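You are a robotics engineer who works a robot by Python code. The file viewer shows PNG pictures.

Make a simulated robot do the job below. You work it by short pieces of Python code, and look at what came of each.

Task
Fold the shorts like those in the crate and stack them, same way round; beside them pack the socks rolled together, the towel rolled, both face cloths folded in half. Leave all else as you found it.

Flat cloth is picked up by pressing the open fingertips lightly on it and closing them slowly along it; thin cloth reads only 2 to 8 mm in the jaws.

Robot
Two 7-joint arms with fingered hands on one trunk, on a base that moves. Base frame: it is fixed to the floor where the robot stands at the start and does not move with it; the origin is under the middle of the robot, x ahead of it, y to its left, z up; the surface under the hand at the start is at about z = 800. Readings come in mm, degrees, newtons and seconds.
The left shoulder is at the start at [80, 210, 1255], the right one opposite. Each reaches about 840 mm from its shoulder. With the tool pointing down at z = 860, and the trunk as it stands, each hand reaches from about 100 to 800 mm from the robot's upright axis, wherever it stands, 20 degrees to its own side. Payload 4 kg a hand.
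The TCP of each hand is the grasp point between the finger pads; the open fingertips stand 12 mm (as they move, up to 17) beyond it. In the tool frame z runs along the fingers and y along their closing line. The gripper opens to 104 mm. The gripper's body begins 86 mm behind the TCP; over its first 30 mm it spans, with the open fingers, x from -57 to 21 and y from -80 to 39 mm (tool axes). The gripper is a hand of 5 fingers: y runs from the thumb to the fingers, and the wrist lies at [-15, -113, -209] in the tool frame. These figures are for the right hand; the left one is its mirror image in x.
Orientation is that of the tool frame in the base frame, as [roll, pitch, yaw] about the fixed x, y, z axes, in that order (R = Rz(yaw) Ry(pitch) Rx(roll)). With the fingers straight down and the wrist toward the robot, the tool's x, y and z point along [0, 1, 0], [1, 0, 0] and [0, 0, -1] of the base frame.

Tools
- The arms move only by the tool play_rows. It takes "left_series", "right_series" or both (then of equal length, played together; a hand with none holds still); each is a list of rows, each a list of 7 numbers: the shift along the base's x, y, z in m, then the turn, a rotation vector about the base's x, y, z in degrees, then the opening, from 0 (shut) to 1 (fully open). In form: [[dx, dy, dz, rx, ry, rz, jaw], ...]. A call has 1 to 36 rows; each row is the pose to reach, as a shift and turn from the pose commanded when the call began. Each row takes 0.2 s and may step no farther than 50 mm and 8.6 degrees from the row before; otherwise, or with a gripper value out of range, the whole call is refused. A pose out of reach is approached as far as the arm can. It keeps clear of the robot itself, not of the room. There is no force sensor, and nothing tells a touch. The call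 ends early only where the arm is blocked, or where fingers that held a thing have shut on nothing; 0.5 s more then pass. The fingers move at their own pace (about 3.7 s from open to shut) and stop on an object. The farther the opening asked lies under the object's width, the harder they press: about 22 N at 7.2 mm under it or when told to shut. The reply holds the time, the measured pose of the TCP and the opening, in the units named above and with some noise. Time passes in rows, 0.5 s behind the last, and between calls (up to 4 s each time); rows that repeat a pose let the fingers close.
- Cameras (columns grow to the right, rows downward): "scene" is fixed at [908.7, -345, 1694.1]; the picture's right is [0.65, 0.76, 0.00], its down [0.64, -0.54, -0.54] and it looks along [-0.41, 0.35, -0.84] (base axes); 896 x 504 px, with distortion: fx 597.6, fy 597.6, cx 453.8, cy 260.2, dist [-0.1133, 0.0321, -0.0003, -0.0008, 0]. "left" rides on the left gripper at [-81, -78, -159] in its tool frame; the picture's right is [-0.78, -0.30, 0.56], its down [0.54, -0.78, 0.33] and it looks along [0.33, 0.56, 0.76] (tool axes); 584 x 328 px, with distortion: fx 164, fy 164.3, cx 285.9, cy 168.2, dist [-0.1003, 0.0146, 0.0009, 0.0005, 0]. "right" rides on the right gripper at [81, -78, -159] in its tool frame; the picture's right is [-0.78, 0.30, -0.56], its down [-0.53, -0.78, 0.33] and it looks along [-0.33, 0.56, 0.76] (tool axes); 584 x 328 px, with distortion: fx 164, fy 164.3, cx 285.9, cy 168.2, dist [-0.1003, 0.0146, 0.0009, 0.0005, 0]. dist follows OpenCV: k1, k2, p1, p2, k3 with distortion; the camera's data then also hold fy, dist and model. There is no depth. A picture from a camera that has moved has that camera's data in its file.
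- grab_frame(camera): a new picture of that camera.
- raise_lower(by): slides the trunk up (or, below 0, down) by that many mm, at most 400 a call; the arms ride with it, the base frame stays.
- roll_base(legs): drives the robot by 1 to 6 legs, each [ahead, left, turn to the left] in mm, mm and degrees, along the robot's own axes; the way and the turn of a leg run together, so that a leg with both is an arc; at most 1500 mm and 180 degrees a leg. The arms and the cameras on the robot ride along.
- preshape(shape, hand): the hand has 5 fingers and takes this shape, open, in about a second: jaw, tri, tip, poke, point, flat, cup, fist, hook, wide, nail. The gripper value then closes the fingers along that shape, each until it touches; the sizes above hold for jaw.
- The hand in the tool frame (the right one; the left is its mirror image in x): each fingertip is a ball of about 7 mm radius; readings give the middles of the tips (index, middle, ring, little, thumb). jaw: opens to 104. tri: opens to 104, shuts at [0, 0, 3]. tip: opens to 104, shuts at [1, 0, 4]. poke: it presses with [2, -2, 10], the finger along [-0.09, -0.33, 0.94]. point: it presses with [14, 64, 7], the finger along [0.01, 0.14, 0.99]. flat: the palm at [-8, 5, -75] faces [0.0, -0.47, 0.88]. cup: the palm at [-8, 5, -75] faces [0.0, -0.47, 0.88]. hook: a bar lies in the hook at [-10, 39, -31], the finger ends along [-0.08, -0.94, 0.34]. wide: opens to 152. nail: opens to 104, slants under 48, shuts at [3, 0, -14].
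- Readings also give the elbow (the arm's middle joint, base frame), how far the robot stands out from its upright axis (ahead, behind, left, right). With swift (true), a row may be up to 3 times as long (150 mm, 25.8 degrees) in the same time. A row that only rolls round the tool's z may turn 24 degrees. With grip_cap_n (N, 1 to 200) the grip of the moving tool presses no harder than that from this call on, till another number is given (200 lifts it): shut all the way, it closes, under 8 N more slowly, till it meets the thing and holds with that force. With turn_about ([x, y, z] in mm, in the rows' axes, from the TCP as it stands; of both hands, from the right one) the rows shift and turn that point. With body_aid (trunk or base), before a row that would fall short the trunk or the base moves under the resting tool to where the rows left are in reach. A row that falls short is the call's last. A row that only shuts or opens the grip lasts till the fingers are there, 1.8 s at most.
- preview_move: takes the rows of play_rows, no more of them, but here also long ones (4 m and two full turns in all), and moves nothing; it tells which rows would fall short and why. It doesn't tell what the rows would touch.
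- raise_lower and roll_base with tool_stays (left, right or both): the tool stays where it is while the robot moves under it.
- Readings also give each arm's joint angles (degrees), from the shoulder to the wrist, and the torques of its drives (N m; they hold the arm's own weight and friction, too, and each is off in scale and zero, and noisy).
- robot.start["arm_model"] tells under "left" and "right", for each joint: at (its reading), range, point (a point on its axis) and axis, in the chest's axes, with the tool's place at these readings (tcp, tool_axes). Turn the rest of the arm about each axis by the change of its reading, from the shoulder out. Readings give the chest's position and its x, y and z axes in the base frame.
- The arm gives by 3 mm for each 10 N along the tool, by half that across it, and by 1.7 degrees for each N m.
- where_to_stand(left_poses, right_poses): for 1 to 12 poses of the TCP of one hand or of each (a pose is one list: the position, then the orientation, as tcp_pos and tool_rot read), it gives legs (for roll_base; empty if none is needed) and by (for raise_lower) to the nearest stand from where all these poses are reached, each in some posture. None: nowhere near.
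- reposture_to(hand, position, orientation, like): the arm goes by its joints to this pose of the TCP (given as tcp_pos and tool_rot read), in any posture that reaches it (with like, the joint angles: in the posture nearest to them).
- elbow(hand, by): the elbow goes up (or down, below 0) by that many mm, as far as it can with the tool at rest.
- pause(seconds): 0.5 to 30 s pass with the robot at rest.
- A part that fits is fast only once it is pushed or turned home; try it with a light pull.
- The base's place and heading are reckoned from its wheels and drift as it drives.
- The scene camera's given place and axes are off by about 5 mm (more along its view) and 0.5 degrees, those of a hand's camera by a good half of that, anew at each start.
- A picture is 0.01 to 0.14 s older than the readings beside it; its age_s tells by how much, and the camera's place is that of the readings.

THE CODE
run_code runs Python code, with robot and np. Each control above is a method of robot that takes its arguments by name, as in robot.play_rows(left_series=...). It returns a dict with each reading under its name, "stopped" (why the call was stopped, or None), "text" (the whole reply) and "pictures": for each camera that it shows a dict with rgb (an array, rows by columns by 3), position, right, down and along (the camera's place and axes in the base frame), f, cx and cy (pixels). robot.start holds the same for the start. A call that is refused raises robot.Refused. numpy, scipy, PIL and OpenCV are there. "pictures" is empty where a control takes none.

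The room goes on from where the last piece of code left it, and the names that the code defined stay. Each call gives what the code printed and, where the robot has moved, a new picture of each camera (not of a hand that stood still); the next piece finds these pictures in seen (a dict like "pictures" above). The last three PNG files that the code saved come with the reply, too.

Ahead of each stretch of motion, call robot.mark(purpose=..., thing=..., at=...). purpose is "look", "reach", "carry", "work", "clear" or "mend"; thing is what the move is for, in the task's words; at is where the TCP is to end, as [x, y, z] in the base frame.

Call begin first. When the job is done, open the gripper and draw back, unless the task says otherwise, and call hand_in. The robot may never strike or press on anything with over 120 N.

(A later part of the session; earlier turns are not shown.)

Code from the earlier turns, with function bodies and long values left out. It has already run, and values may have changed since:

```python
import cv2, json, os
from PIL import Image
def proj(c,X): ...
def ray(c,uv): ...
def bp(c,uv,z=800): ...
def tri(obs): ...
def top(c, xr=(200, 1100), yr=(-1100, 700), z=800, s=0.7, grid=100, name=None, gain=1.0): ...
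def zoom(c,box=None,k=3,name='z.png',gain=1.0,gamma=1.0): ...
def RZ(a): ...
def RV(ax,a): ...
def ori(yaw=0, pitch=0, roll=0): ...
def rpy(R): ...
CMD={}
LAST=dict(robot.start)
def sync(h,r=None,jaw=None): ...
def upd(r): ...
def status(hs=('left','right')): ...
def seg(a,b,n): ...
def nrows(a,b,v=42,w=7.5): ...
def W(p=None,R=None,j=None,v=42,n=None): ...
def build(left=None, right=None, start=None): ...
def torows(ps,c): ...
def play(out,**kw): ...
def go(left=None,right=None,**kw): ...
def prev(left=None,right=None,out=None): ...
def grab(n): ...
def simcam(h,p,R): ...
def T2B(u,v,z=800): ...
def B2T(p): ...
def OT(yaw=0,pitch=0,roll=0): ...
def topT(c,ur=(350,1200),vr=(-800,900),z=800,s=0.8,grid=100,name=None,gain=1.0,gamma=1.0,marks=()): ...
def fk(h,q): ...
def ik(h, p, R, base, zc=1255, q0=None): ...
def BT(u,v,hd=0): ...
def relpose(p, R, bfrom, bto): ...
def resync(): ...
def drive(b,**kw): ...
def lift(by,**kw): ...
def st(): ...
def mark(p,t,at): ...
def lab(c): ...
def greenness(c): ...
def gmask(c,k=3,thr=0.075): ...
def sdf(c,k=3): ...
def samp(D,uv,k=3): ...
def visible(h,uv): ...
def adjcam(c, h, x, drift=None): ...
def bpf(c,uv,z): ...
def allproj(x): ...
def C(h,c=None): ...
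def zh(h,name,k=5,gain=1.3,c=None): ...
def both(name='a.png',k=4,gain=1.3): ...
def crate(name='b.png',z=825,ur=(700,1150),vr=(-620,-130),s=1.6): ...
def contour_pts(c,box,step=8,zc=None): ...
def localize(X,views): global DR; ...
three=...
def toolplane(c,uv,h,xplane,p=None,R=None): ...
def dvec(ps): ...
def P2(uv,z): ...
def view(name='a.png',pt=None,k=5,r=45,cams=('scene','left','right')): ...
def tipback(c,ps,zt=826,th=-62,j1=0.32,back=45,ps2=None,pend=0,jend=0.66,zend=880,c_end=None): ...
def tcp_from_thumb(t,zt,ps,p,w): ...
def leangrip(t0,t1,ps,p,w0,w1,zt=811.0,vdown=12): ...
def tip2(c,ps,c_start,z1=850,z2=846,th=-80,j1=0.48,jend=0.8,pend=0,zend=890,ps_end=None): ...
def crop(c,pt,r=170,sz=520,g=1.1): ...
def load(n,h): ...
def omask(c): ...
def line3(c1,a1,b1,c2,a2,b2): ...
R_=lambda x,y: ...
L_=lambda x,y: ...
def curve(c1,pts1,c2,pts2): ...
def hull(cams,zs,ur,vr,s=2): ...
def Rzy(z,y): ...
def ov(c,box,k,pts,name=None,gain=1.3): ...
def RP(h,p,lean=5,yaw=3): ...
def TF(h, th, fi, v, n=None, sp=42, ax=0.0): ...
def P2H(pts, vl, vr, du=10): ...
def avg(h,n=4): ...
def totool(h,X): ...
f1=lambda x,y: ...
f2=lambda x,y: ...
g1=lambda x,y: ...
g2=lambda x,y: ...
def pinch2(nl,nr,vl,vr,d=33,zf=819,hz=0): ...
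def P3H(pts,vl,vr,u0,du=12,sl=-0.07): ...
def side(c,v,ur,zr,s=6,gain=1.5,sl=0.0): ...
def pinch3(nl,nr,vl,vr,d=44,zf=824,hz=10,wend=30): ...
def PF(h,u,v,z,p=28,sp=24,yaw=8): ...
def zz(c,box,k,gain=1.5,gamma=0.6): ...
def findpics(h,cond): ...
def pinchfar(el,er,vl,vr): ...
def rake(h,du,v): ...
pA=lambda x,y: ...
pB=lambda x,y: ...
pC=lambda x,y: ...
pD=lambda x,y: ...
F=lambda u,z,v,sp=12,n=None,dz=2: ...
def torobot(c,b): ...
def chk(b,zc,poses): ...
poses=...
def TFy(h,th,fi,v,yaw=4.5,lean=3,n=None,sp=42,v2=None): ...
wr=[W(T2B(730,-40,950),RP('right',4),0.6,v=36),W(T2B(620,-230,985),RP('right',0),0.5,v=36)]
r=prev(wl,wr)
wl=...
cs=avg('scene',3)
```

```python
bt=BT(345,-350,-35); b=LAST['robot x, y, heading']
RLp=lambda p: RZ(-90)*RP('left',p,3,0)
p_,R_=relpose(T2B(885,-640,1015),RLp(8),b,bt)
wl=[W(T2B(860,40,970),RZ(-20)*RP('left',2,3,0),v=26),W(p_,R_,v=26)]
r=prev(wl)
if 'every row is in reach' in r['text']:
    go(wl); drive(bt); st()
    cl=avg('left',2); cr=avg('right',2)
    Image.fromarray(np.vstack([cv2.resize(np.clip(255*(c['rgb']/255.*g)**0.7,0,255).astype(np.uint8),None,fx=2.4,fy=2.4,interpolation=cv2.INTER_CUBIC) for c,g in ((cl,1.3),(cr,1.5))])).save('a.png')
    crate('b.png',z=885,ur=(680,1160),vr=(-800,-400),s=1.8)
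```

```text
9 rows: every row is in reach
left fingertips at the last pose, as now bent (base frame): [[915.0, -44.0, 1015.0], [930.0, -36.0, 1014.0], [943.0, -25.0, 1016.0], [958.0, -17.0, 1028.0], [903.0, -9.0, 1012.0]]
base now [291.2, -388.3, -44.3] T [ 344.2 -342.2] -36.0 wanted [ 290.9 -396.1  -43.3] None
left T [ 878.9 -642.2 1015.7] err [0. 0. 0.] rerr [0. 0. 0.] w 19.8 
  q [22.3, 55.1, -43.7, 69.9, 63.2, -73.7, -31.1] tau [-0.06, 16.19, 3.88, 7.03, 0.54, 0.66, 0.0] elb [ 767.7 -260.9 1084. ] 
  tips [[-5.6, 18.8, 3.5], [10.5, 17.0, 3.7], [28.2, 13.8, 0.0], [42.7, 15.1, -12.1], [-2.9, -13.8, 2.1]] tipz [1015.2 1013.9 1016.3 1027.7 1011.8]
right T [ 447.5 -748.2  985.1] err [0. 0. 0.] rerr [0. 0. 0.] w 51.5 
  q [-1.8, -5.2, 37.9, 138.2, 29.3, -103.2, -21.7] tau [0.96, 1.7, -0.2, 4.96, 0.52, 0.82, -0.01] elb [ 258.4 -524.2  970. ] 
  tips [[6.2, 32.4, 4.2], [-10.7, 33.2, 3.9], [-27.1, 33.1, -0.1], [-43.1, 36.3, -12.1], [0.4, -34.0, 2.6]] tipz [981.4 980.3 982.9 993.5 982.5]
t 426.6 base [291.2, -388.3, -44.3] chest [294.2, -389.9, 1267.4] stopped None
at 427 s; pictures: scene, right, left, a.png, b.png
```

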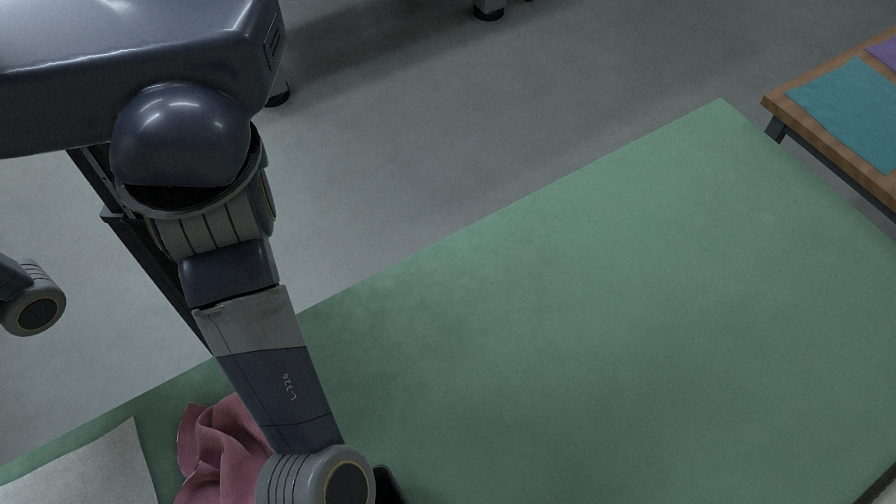

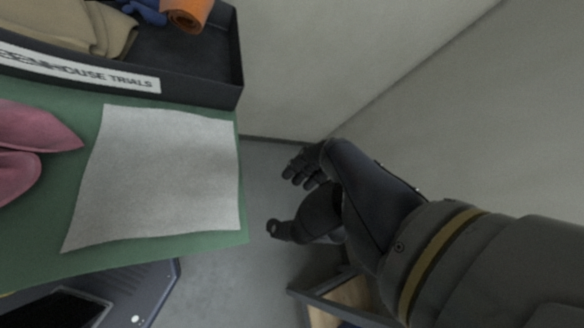

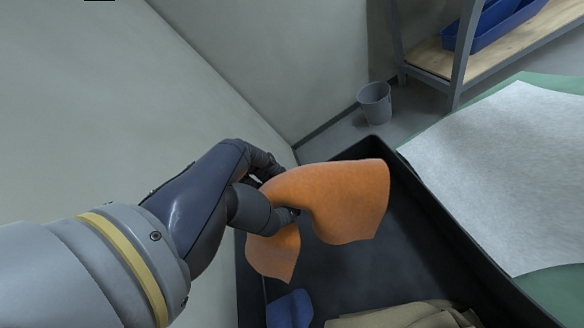

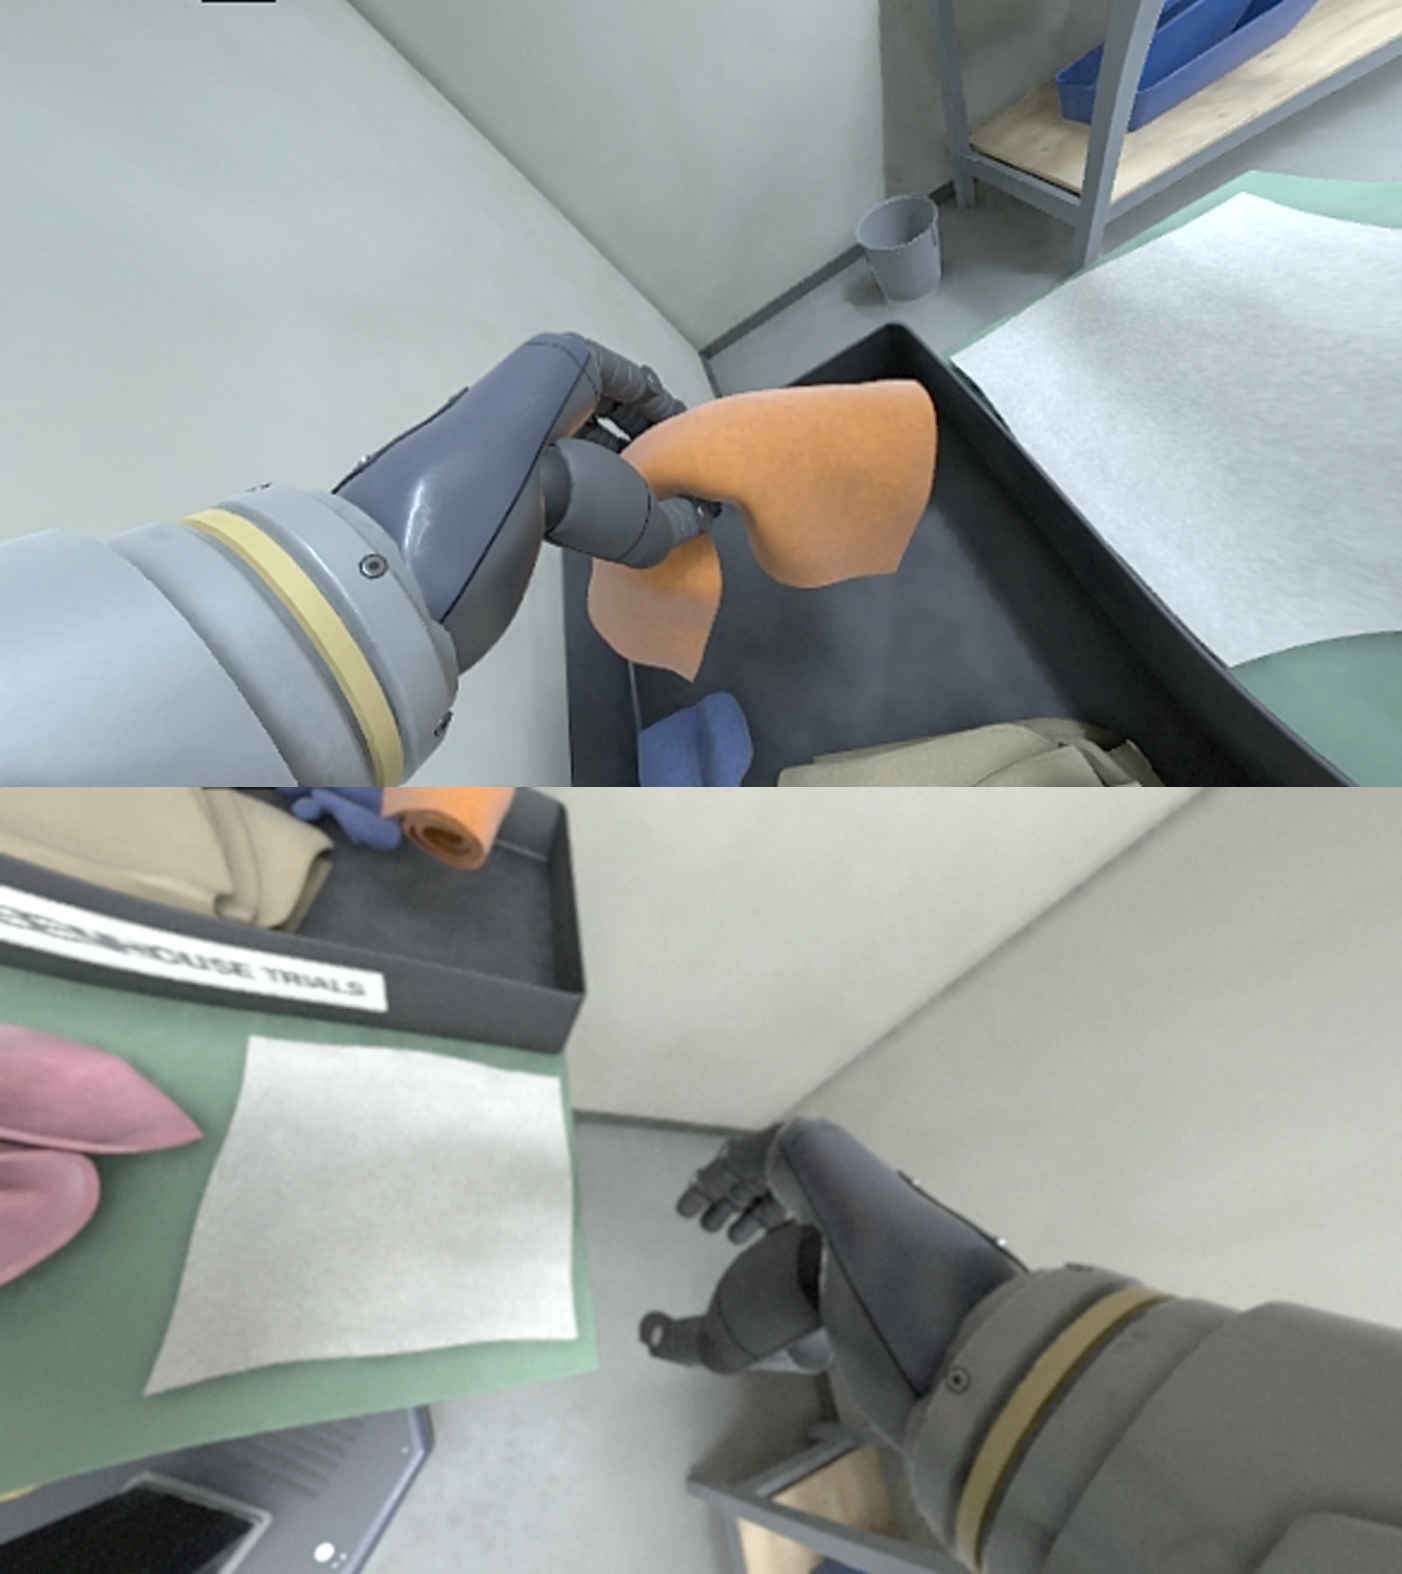

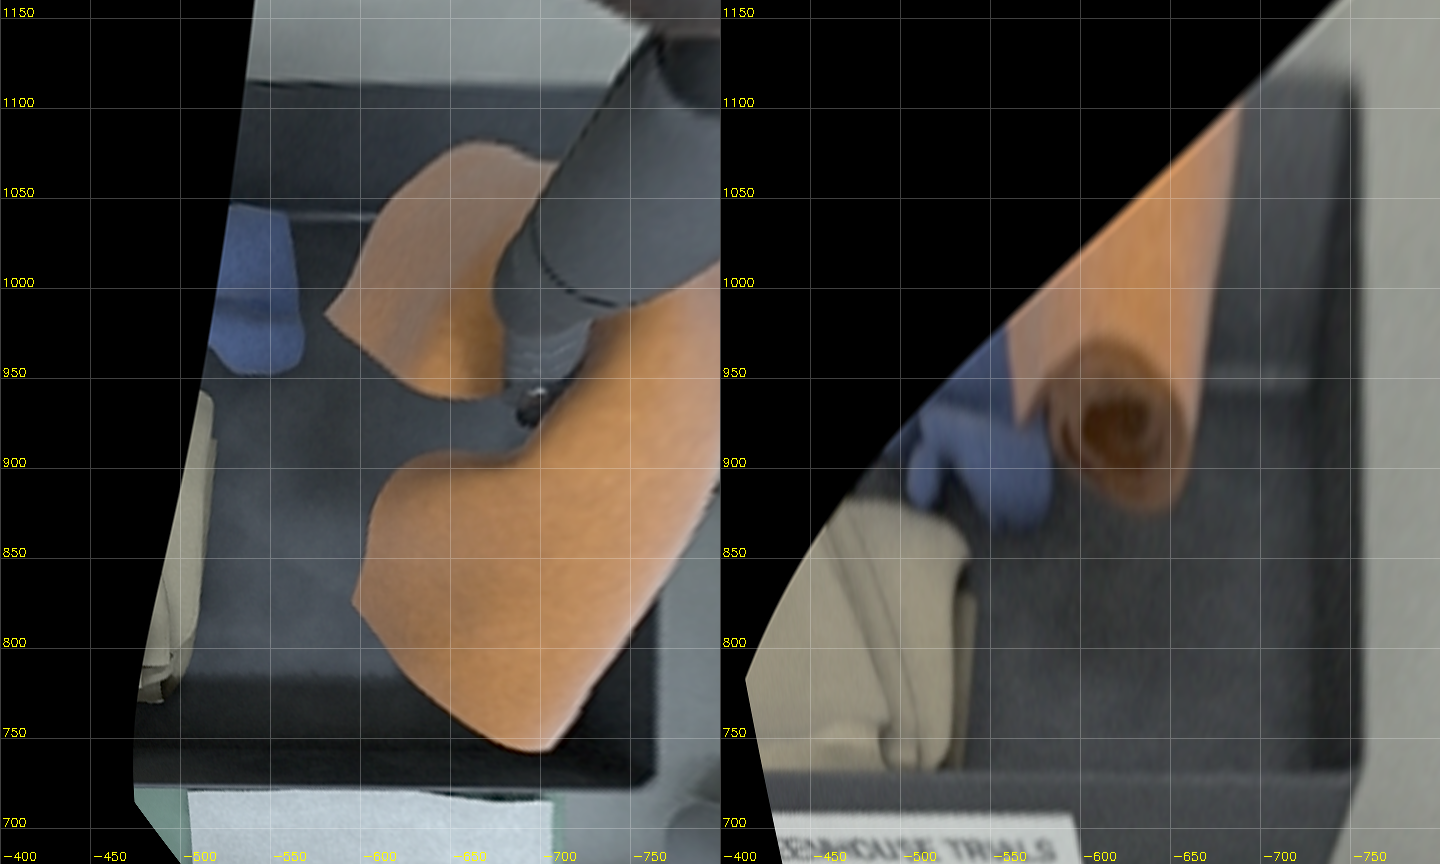

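```python
wl=[W(T2B(900,-688,935),RLp(20),v=24),W(T2B(900,-695,885),RLp(27),v=16),W(T2B(900,-687,858),RLp(30),v=11),W(T2B(900,-690,836),RLp(30),v=8)]
CMD['left'][2]=0.12; CMD['right'][2]=0.5
r=prev(wl)
if 'every row is in reach' in r['text']:
    go(wl); st()
    cl=avg('left',2); cr=avg('right',2)
    Image.fromarray(np.hstack([zz(cl,(200,90,480,328),3,1.3,0.7),zz(cr,(60,0,270,119),6,1.5,0.7)])).save('a.png')
    crate('b.png',z=825,ur=(680,1160),vr=(-800,-400),s=1.8)
```

```text
14 rows: every row is in reach
left fingertips at the last pose, as now bent (base frame): [[782.0, -830.0, 843.0], [799.0, -831.0, 841.0], [816.0, -829.0, 842.0], [832.0, -827.0, 852.0], [789.0, -801.0, 828.0]]
left T [ 900.2 -689.7  836. ] err [0.2 0.3 0. ] rerr [-0.  -0.3  0.2] w 20.1 
  q [9.9, 41.7, -25.3, 33.1, 91.8, -49.0, -91.0] tau [-0.17, 15.89, 1.66, 8.75, 0.9, -0.09, 0.01] elb [ 704.6 -292.4 1032. ] 
  tips [[-5.6, 18.8, 3.5], [10.5, 17.0, 3.7], [28.2, 13.8, 0.0], [42.7, 15.1, -12.1], [-2.1, -12.7, 1.9]] tipz [842.6 840.9 841.8 852.3 828.1]
right T [ 447.5 -748.2  985.1] err [0. 0. 0.] rerr [0. 0. 0.] w 51.5 
  q [-1.8, -5.2, 37.9, 138.1, 29.2, -103.2, -21.7] tau [0.77, 2.22, -0.29, 4.68, 0.45, 0.79, -0.01] elb [ 258.4 -524.2  970. ] 
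  tips [[6.2, 32.4, 4.2], [-10.7, 33.2, 3.9], [-27.1, 33.1, -0.1], [-43.1, 36.3, -12.1], [0.4, -34.0, 2.6]] tipz [981.4 980.3 982.9 993.5 982.5]
t 430.2 base [291.2, -388.3, -44.3] chest [294.1, -389.8, 1267.4] stopped None
at 430 s; pictures: scene, left, b.png
```

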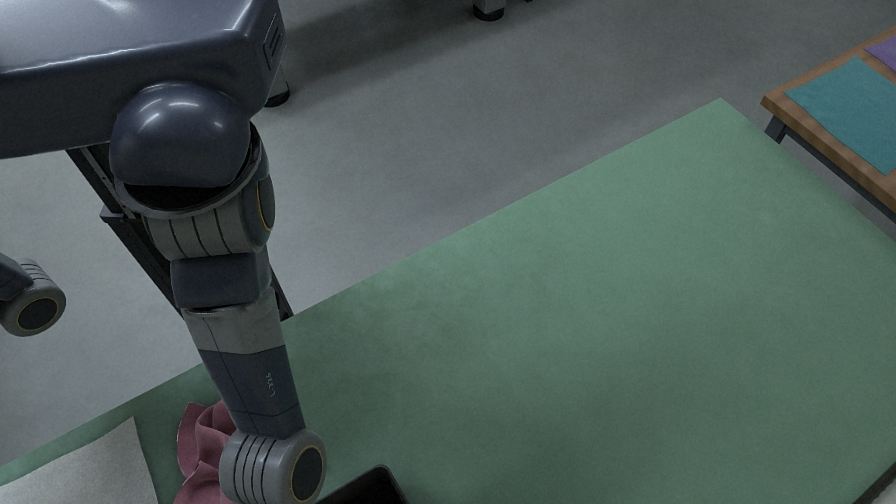

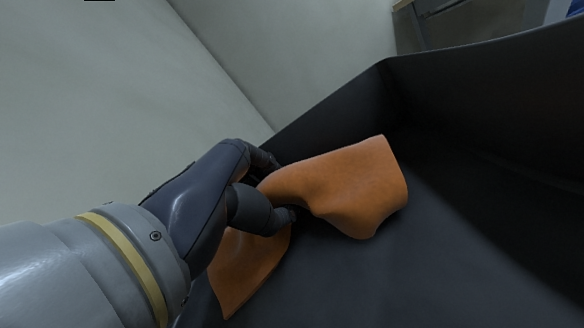

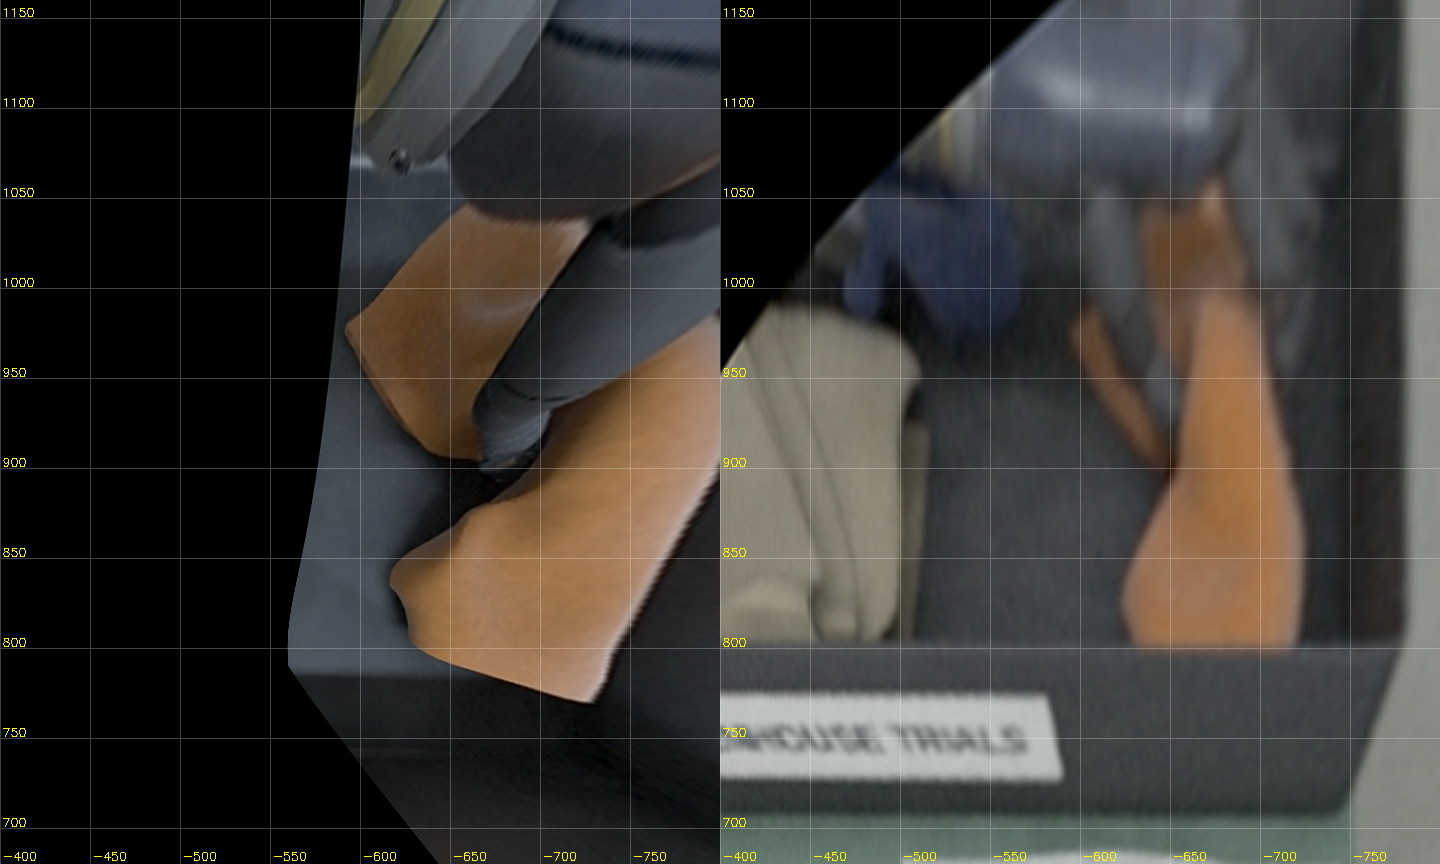

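```python
mark('clear','rolled towel',T2B(900,-650,930))
wl=[W(T2B(900,-676,843),RLp(24),0.62,n=8),W(T2B(900,-672,890),RLp(18),0.7,v=14),W(T2B(900,-650,930),RLp(10),v=18)]
go(wl); st()
cl=avg('left',2); cr=avg('right',2)
Image.fromarray(np.hstack([zz(cl,(200,90,480,328),3,1.3,0.7),zz(cr,(60,0,270,119),6,1.5,0.7)])).save('c.png')
crate('b.png',z=825,ur=(680,1160),vr=(-800,-400),s=1.8)
```

```text
left T [ 899.8 -649.4  930.5] err [-0.1  0.6  0.5] rerr [ 0.1 -0.2  0.1] w 73.9 
  q [20.3, 49.1, -42.4, 58.6, 64.0, -63.3, -43.8] tau [-0.38, 16.14, 3.23, 7.62, 0.62, 0.5, 0.01] elb [ 745.9 -264.1 1060. ] 
  tips [[-5.6, 43.8, 3.9], [11.0, 43.0, 3.2], [27.6, 44.1, 0.8], [43.3, 44.5, -12.9], [0.1, -44.5, 3.4]] tipz [934.5 934.2 935.9 948.7 919.5]
right T [ 447.7 -748.1  985.1] err [0.2 0.1 0. ] rerr [0. 0. 0.] w 51.5 
  q [-1.8, -5.1, 37.9, 138.2, 29.2, -103.3, -21.7] tau [0.79, 2.27, -0.24, 4.77, 0.45, 0.79, -0.01] elb [ 258.4 -524.2  970. ] 
  tips [[6.2, 32.4, 4.2], [-10.7, 33.2, 3.9], [-27.1, 33.1, -0.1], [-43.1, 36.3, -12.1], [0.4, -34.0, 2.6]] tipz [981.4 980.3 982.9 993.5 982.5]
t 433.7 base [291.2, -388.3, -44.3] chest [294.3, -389.8, 1267.2] stopped None
at 434 s; pictures: scene, left, b.png
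```

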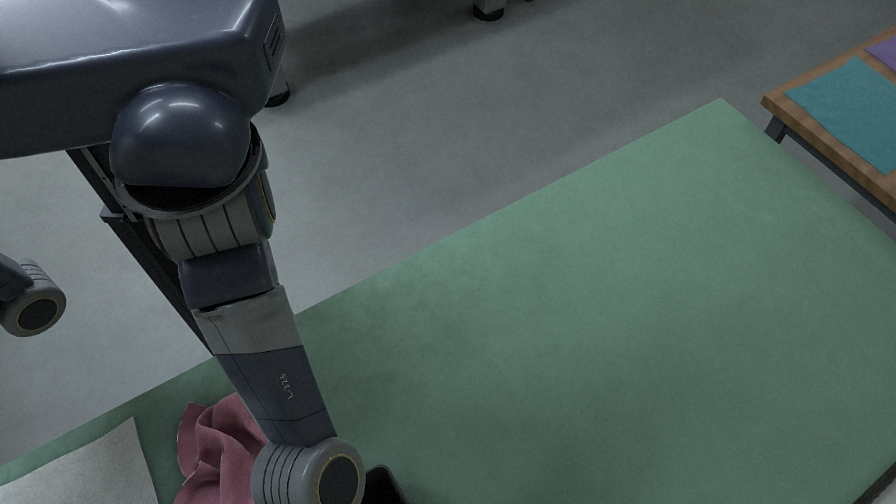

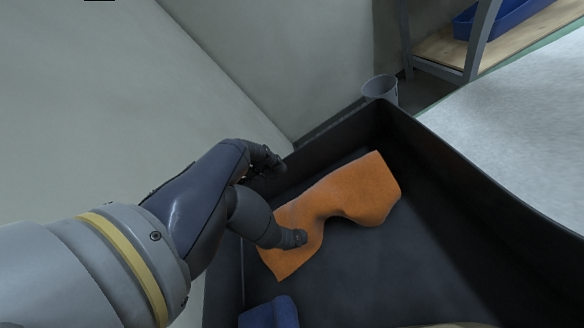

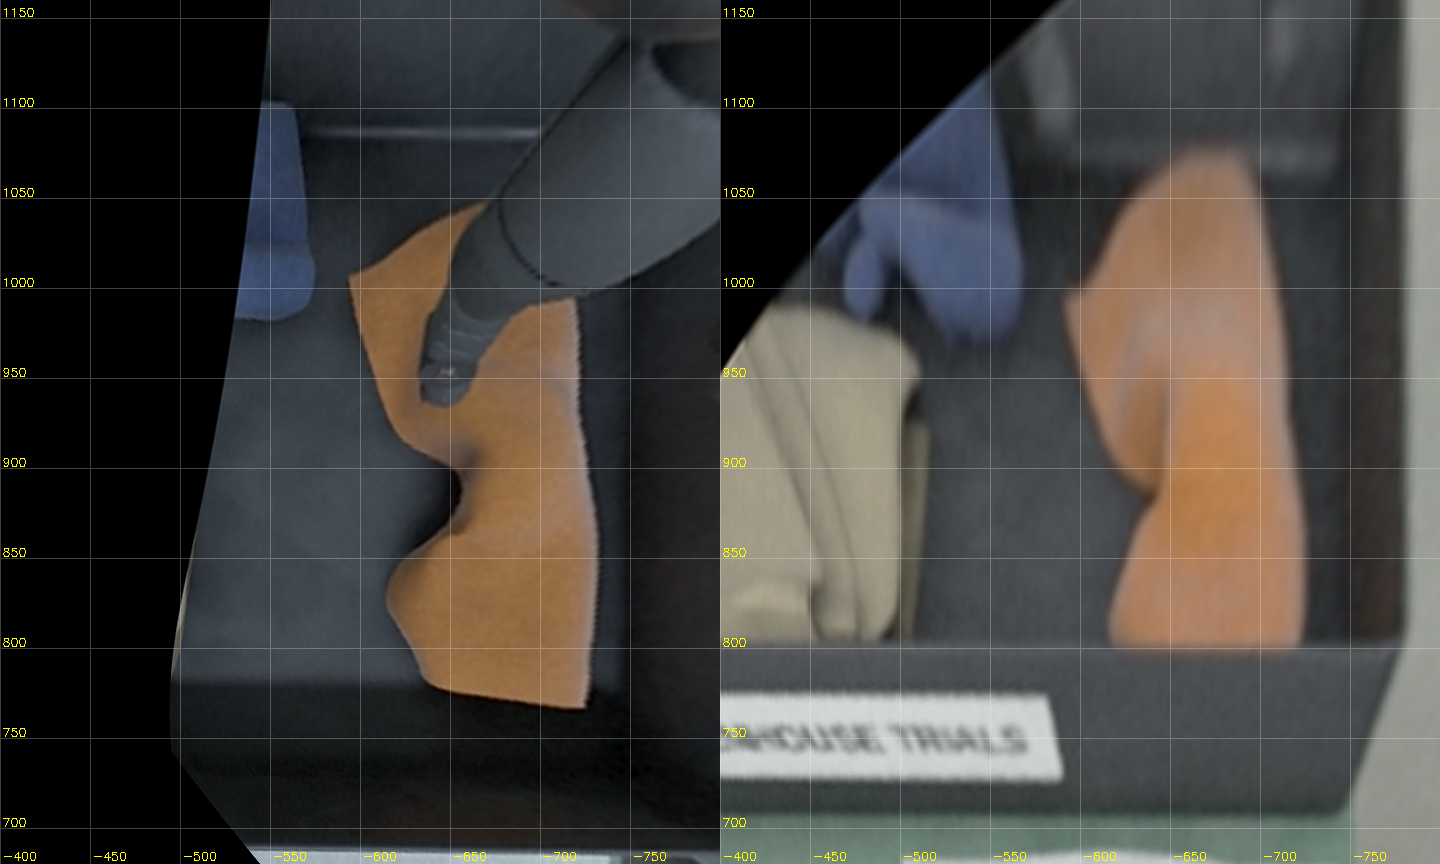

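```python
cl=avg('left',5); cr=avg('right',5)
Image.fromarray(zz(cl,(230,120,440,310),6,1.4,0.7)).save('d.png')
Image.fromarray(zz(cr,(90,0,260,110),8,1.7,0.7)).save('e.png')
```

```text
at 434 s; pictures: d.png, e.png
```

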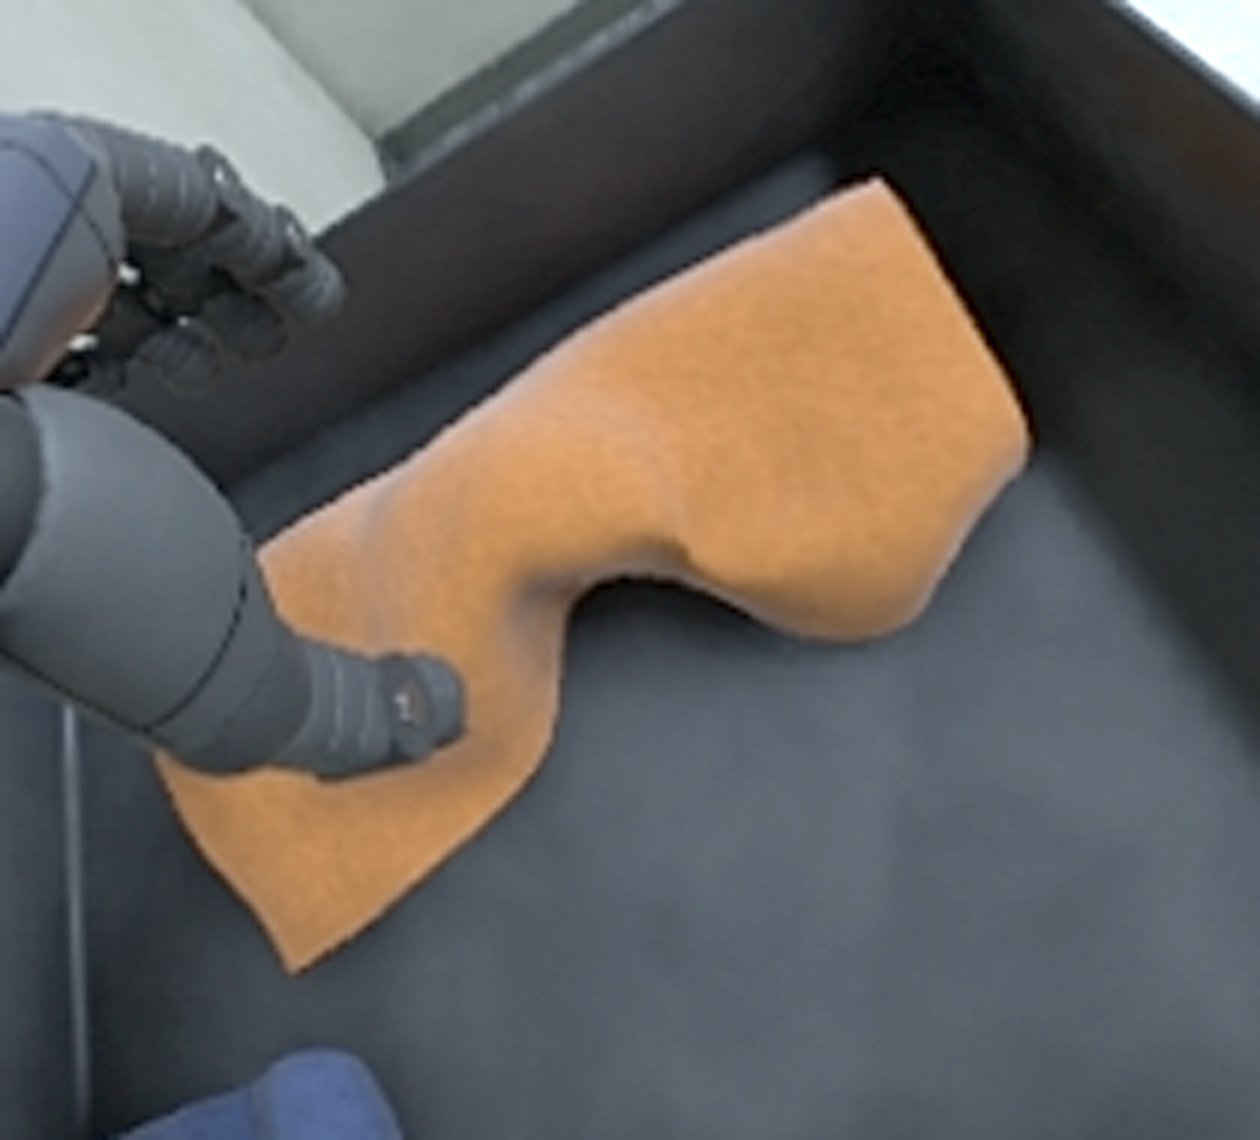

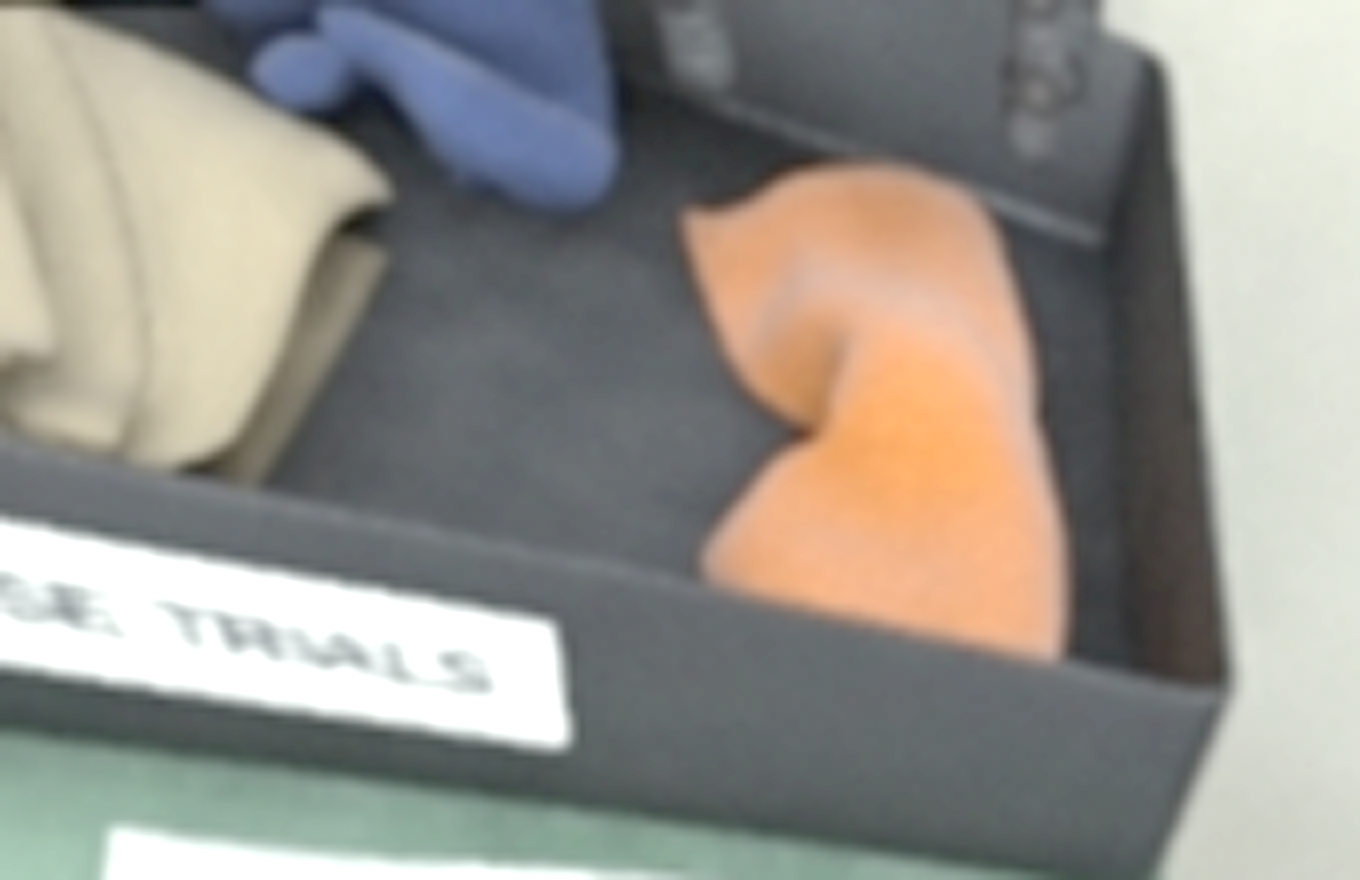

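```python
mark('work','rolled towel (snug it against the crate wall)',T2B(962,-660,821))
wl=[W(T2B(950,-598,880),RLp(2),0.1,v=14,n=12),W(T2B(956,-590,819),RLp(0),0.05,v=14),W(T2B(960,-625,818),RLp(12),v=9),W(T2B(964,-661,822),RLp(25),v=9),
    W(T2B(958,-630,832),RLp(18),v=14),W(T2B(890,-590,872),RLp(12),v=24),W(T2B(818,-574,856),RLp(10),v=24),W(T2B(812,-575,819),RLp(10),v=14),W(T2B(810,-620,818),RLp(18),v=10),W(T2B(808,-661,822),RLp(25),v=9),
    W(T2B(810,-628,834),RLp(18),v=14),W(T2B(830,-600,930),RLp(6),0.3,v=24)]
r=prev(wl)
if 'every row is in reach' in r['text']:
    go(wl); st()
    cl=avg('left',3); cr=avg('right',3)
    Image.fromarray(zz(cl,(200,100,440,328),5,1.4,0.7)).save('d.png')
    Image.fromarray(zz(cr,(90,0,260,110),7,1.7,0.7)).save('e.png')
    crate('f.png',z=830,ur=(680,1160),vr=(-800,-400),s=1.8)
```

```text
58 rows: every row is in reach
left fingertips at the last pose, as now bent (base frame): [[722.0, -755.0, 931.0], [739.0, -758.0, 930.0], [756.0, -761.0, 933.0], [771.0, -763.0, 946.0], [740.0, -671.0, 923.0]]
left T [ 829.2 -599.9  930.7] err [-0.8  0.2  0.7] rerr [0.1 0.1 0. ] w 27.7 
  q [28.7, 37.4, -46.7, 81.8, 53.3, -72.5, -32.9] tau [0.1, 12.2, 3.09, 7.49, 0.52, 0.67, -0.02] elb [ 705.  -225.6 1020. ] 
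  tips [[-6.4, 22.3, 4.0], [11.2, 22.2, 3.7], [28.0, 23.0, 0.7], [43.2, 24.9, -11.9], [0.2, -23.0, 3.0]] tipz [929.4 928.7 930.9 942.7 925.3]
right T [ 447.6 -748.1  985.1] err [0.1 0.1 0. ] rerr [0. 0. 0.] w 51.5 
  q [-1.8, -4.9, 37.9, 138.1, 29.1, -103.4, -21.7] tau [0.8, 2.18, -0.33, 4.68, 0.45, 0.79, -0.01] elb [ 259.5 -525.   969. ] 
  tips [[6.2, 32.4, 4.2], [-10.7, 33.2, 3.9], [-27.1, 33.1, -0.1], [-43.1, 36.3, -12.1], [0.4, -34.0, 2.6]] tipz [981.4 980.3 982.9 993.5 982.5]
t 446.3 base [291.2, -388.3, -44.3] chest [294.0, -389.6, 1266.9] stopped None
at 446 s; pictures: scene, left, d.png, e.png, f.png
```

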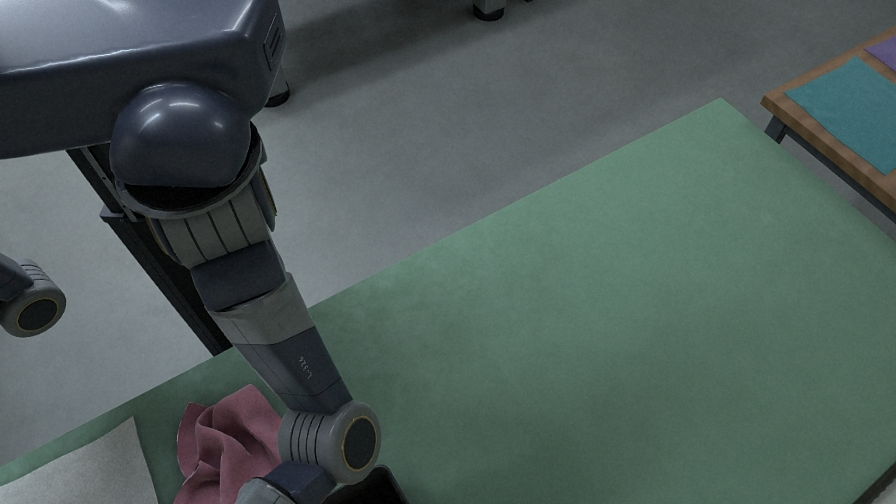

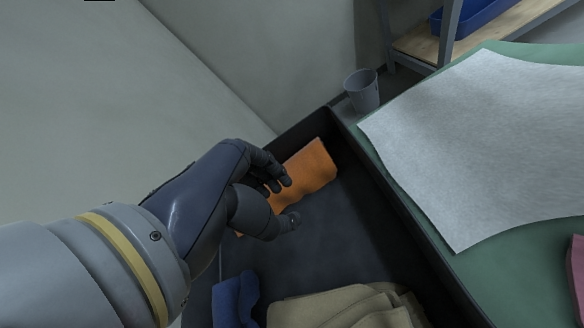

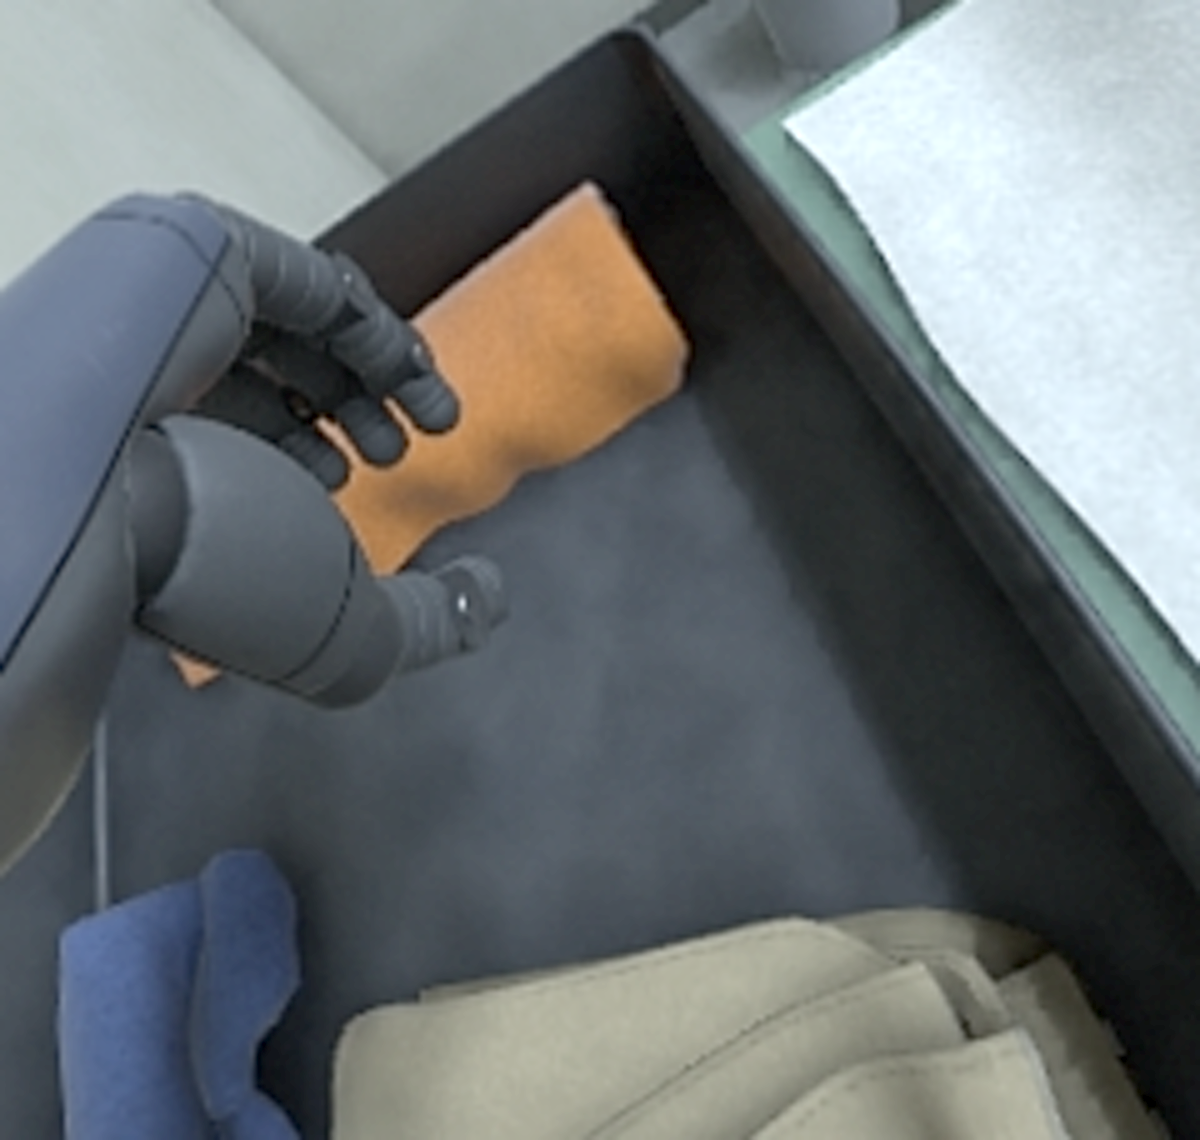

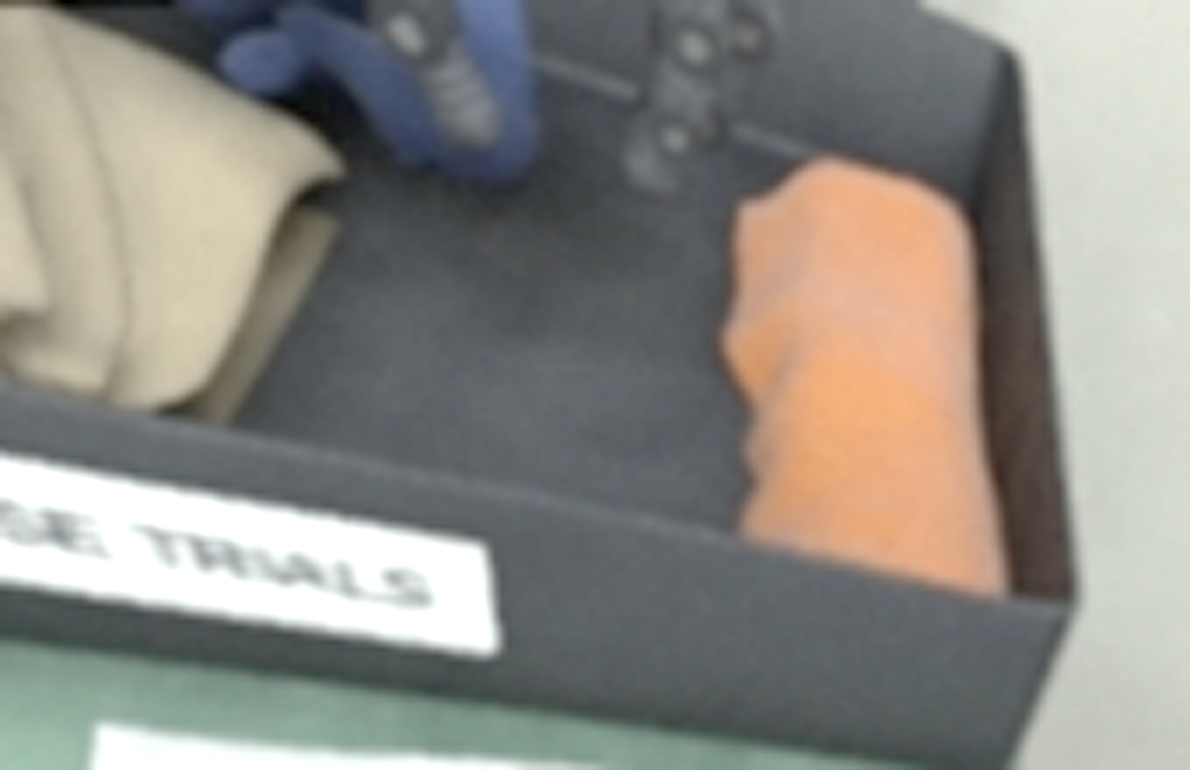

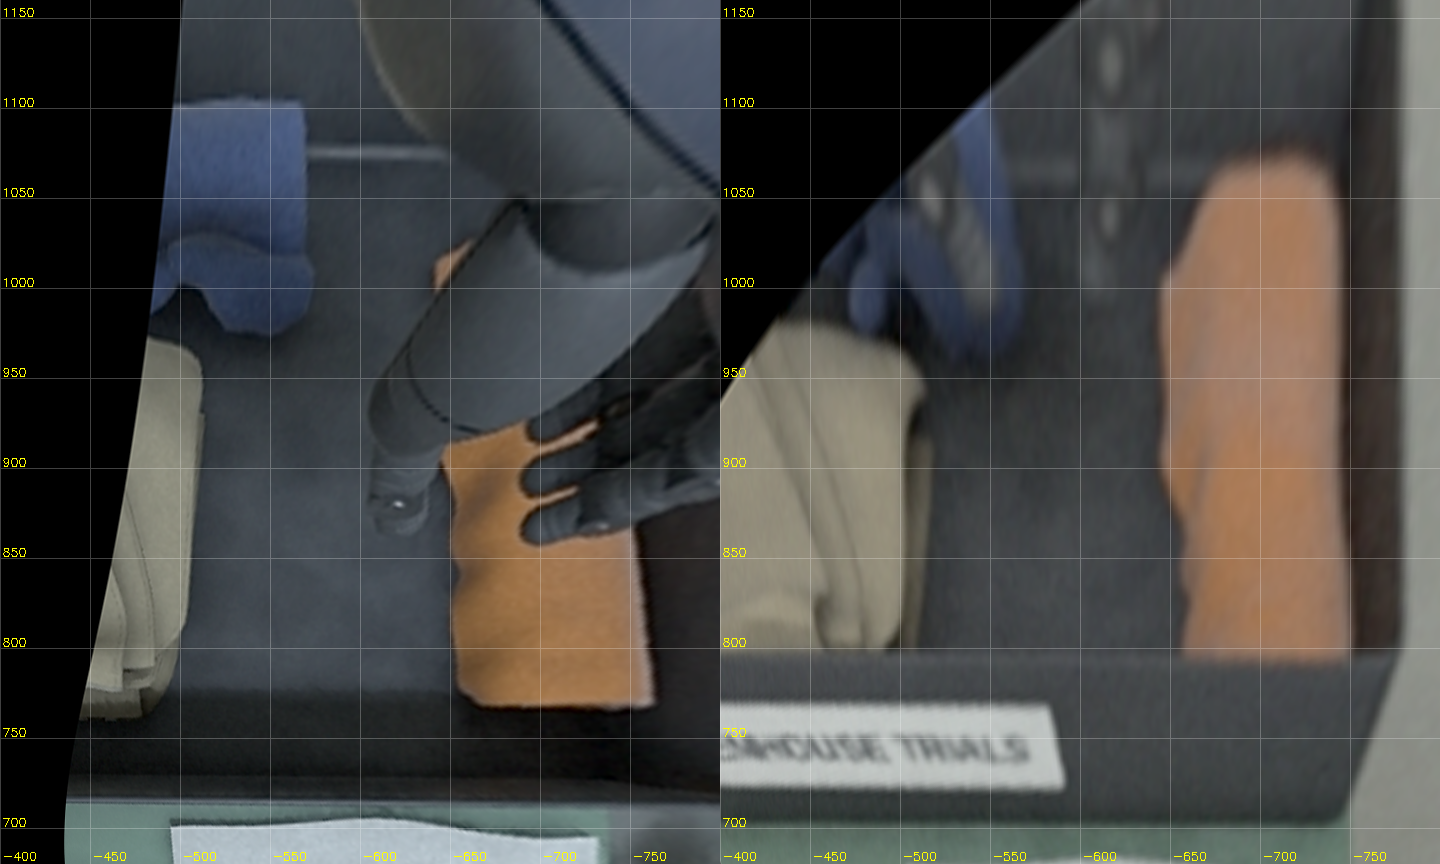

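```python
cl=avg('left',3); cr=avg('right',3); cs=avg('scene',2)
Image.fromarray(np.hstack([topT(c,(380,760),(-790,-440),z=803.5,s=1.65,grid=50,gain=g) for c,g in ((cs,1.1),(cl,1.0),(cr,1.2))])).save('d.png')
Image.fromarray(np.hstack([topT(c,(400,760),(-520,-200),z=812,s=1.8,grid=50,gain=g) for c,g in ((cs,1.5),(cl,1.3),(cr,1.3))])).save('e.png')
```

```text
at 446 s; pictures: d.png, e.png
```

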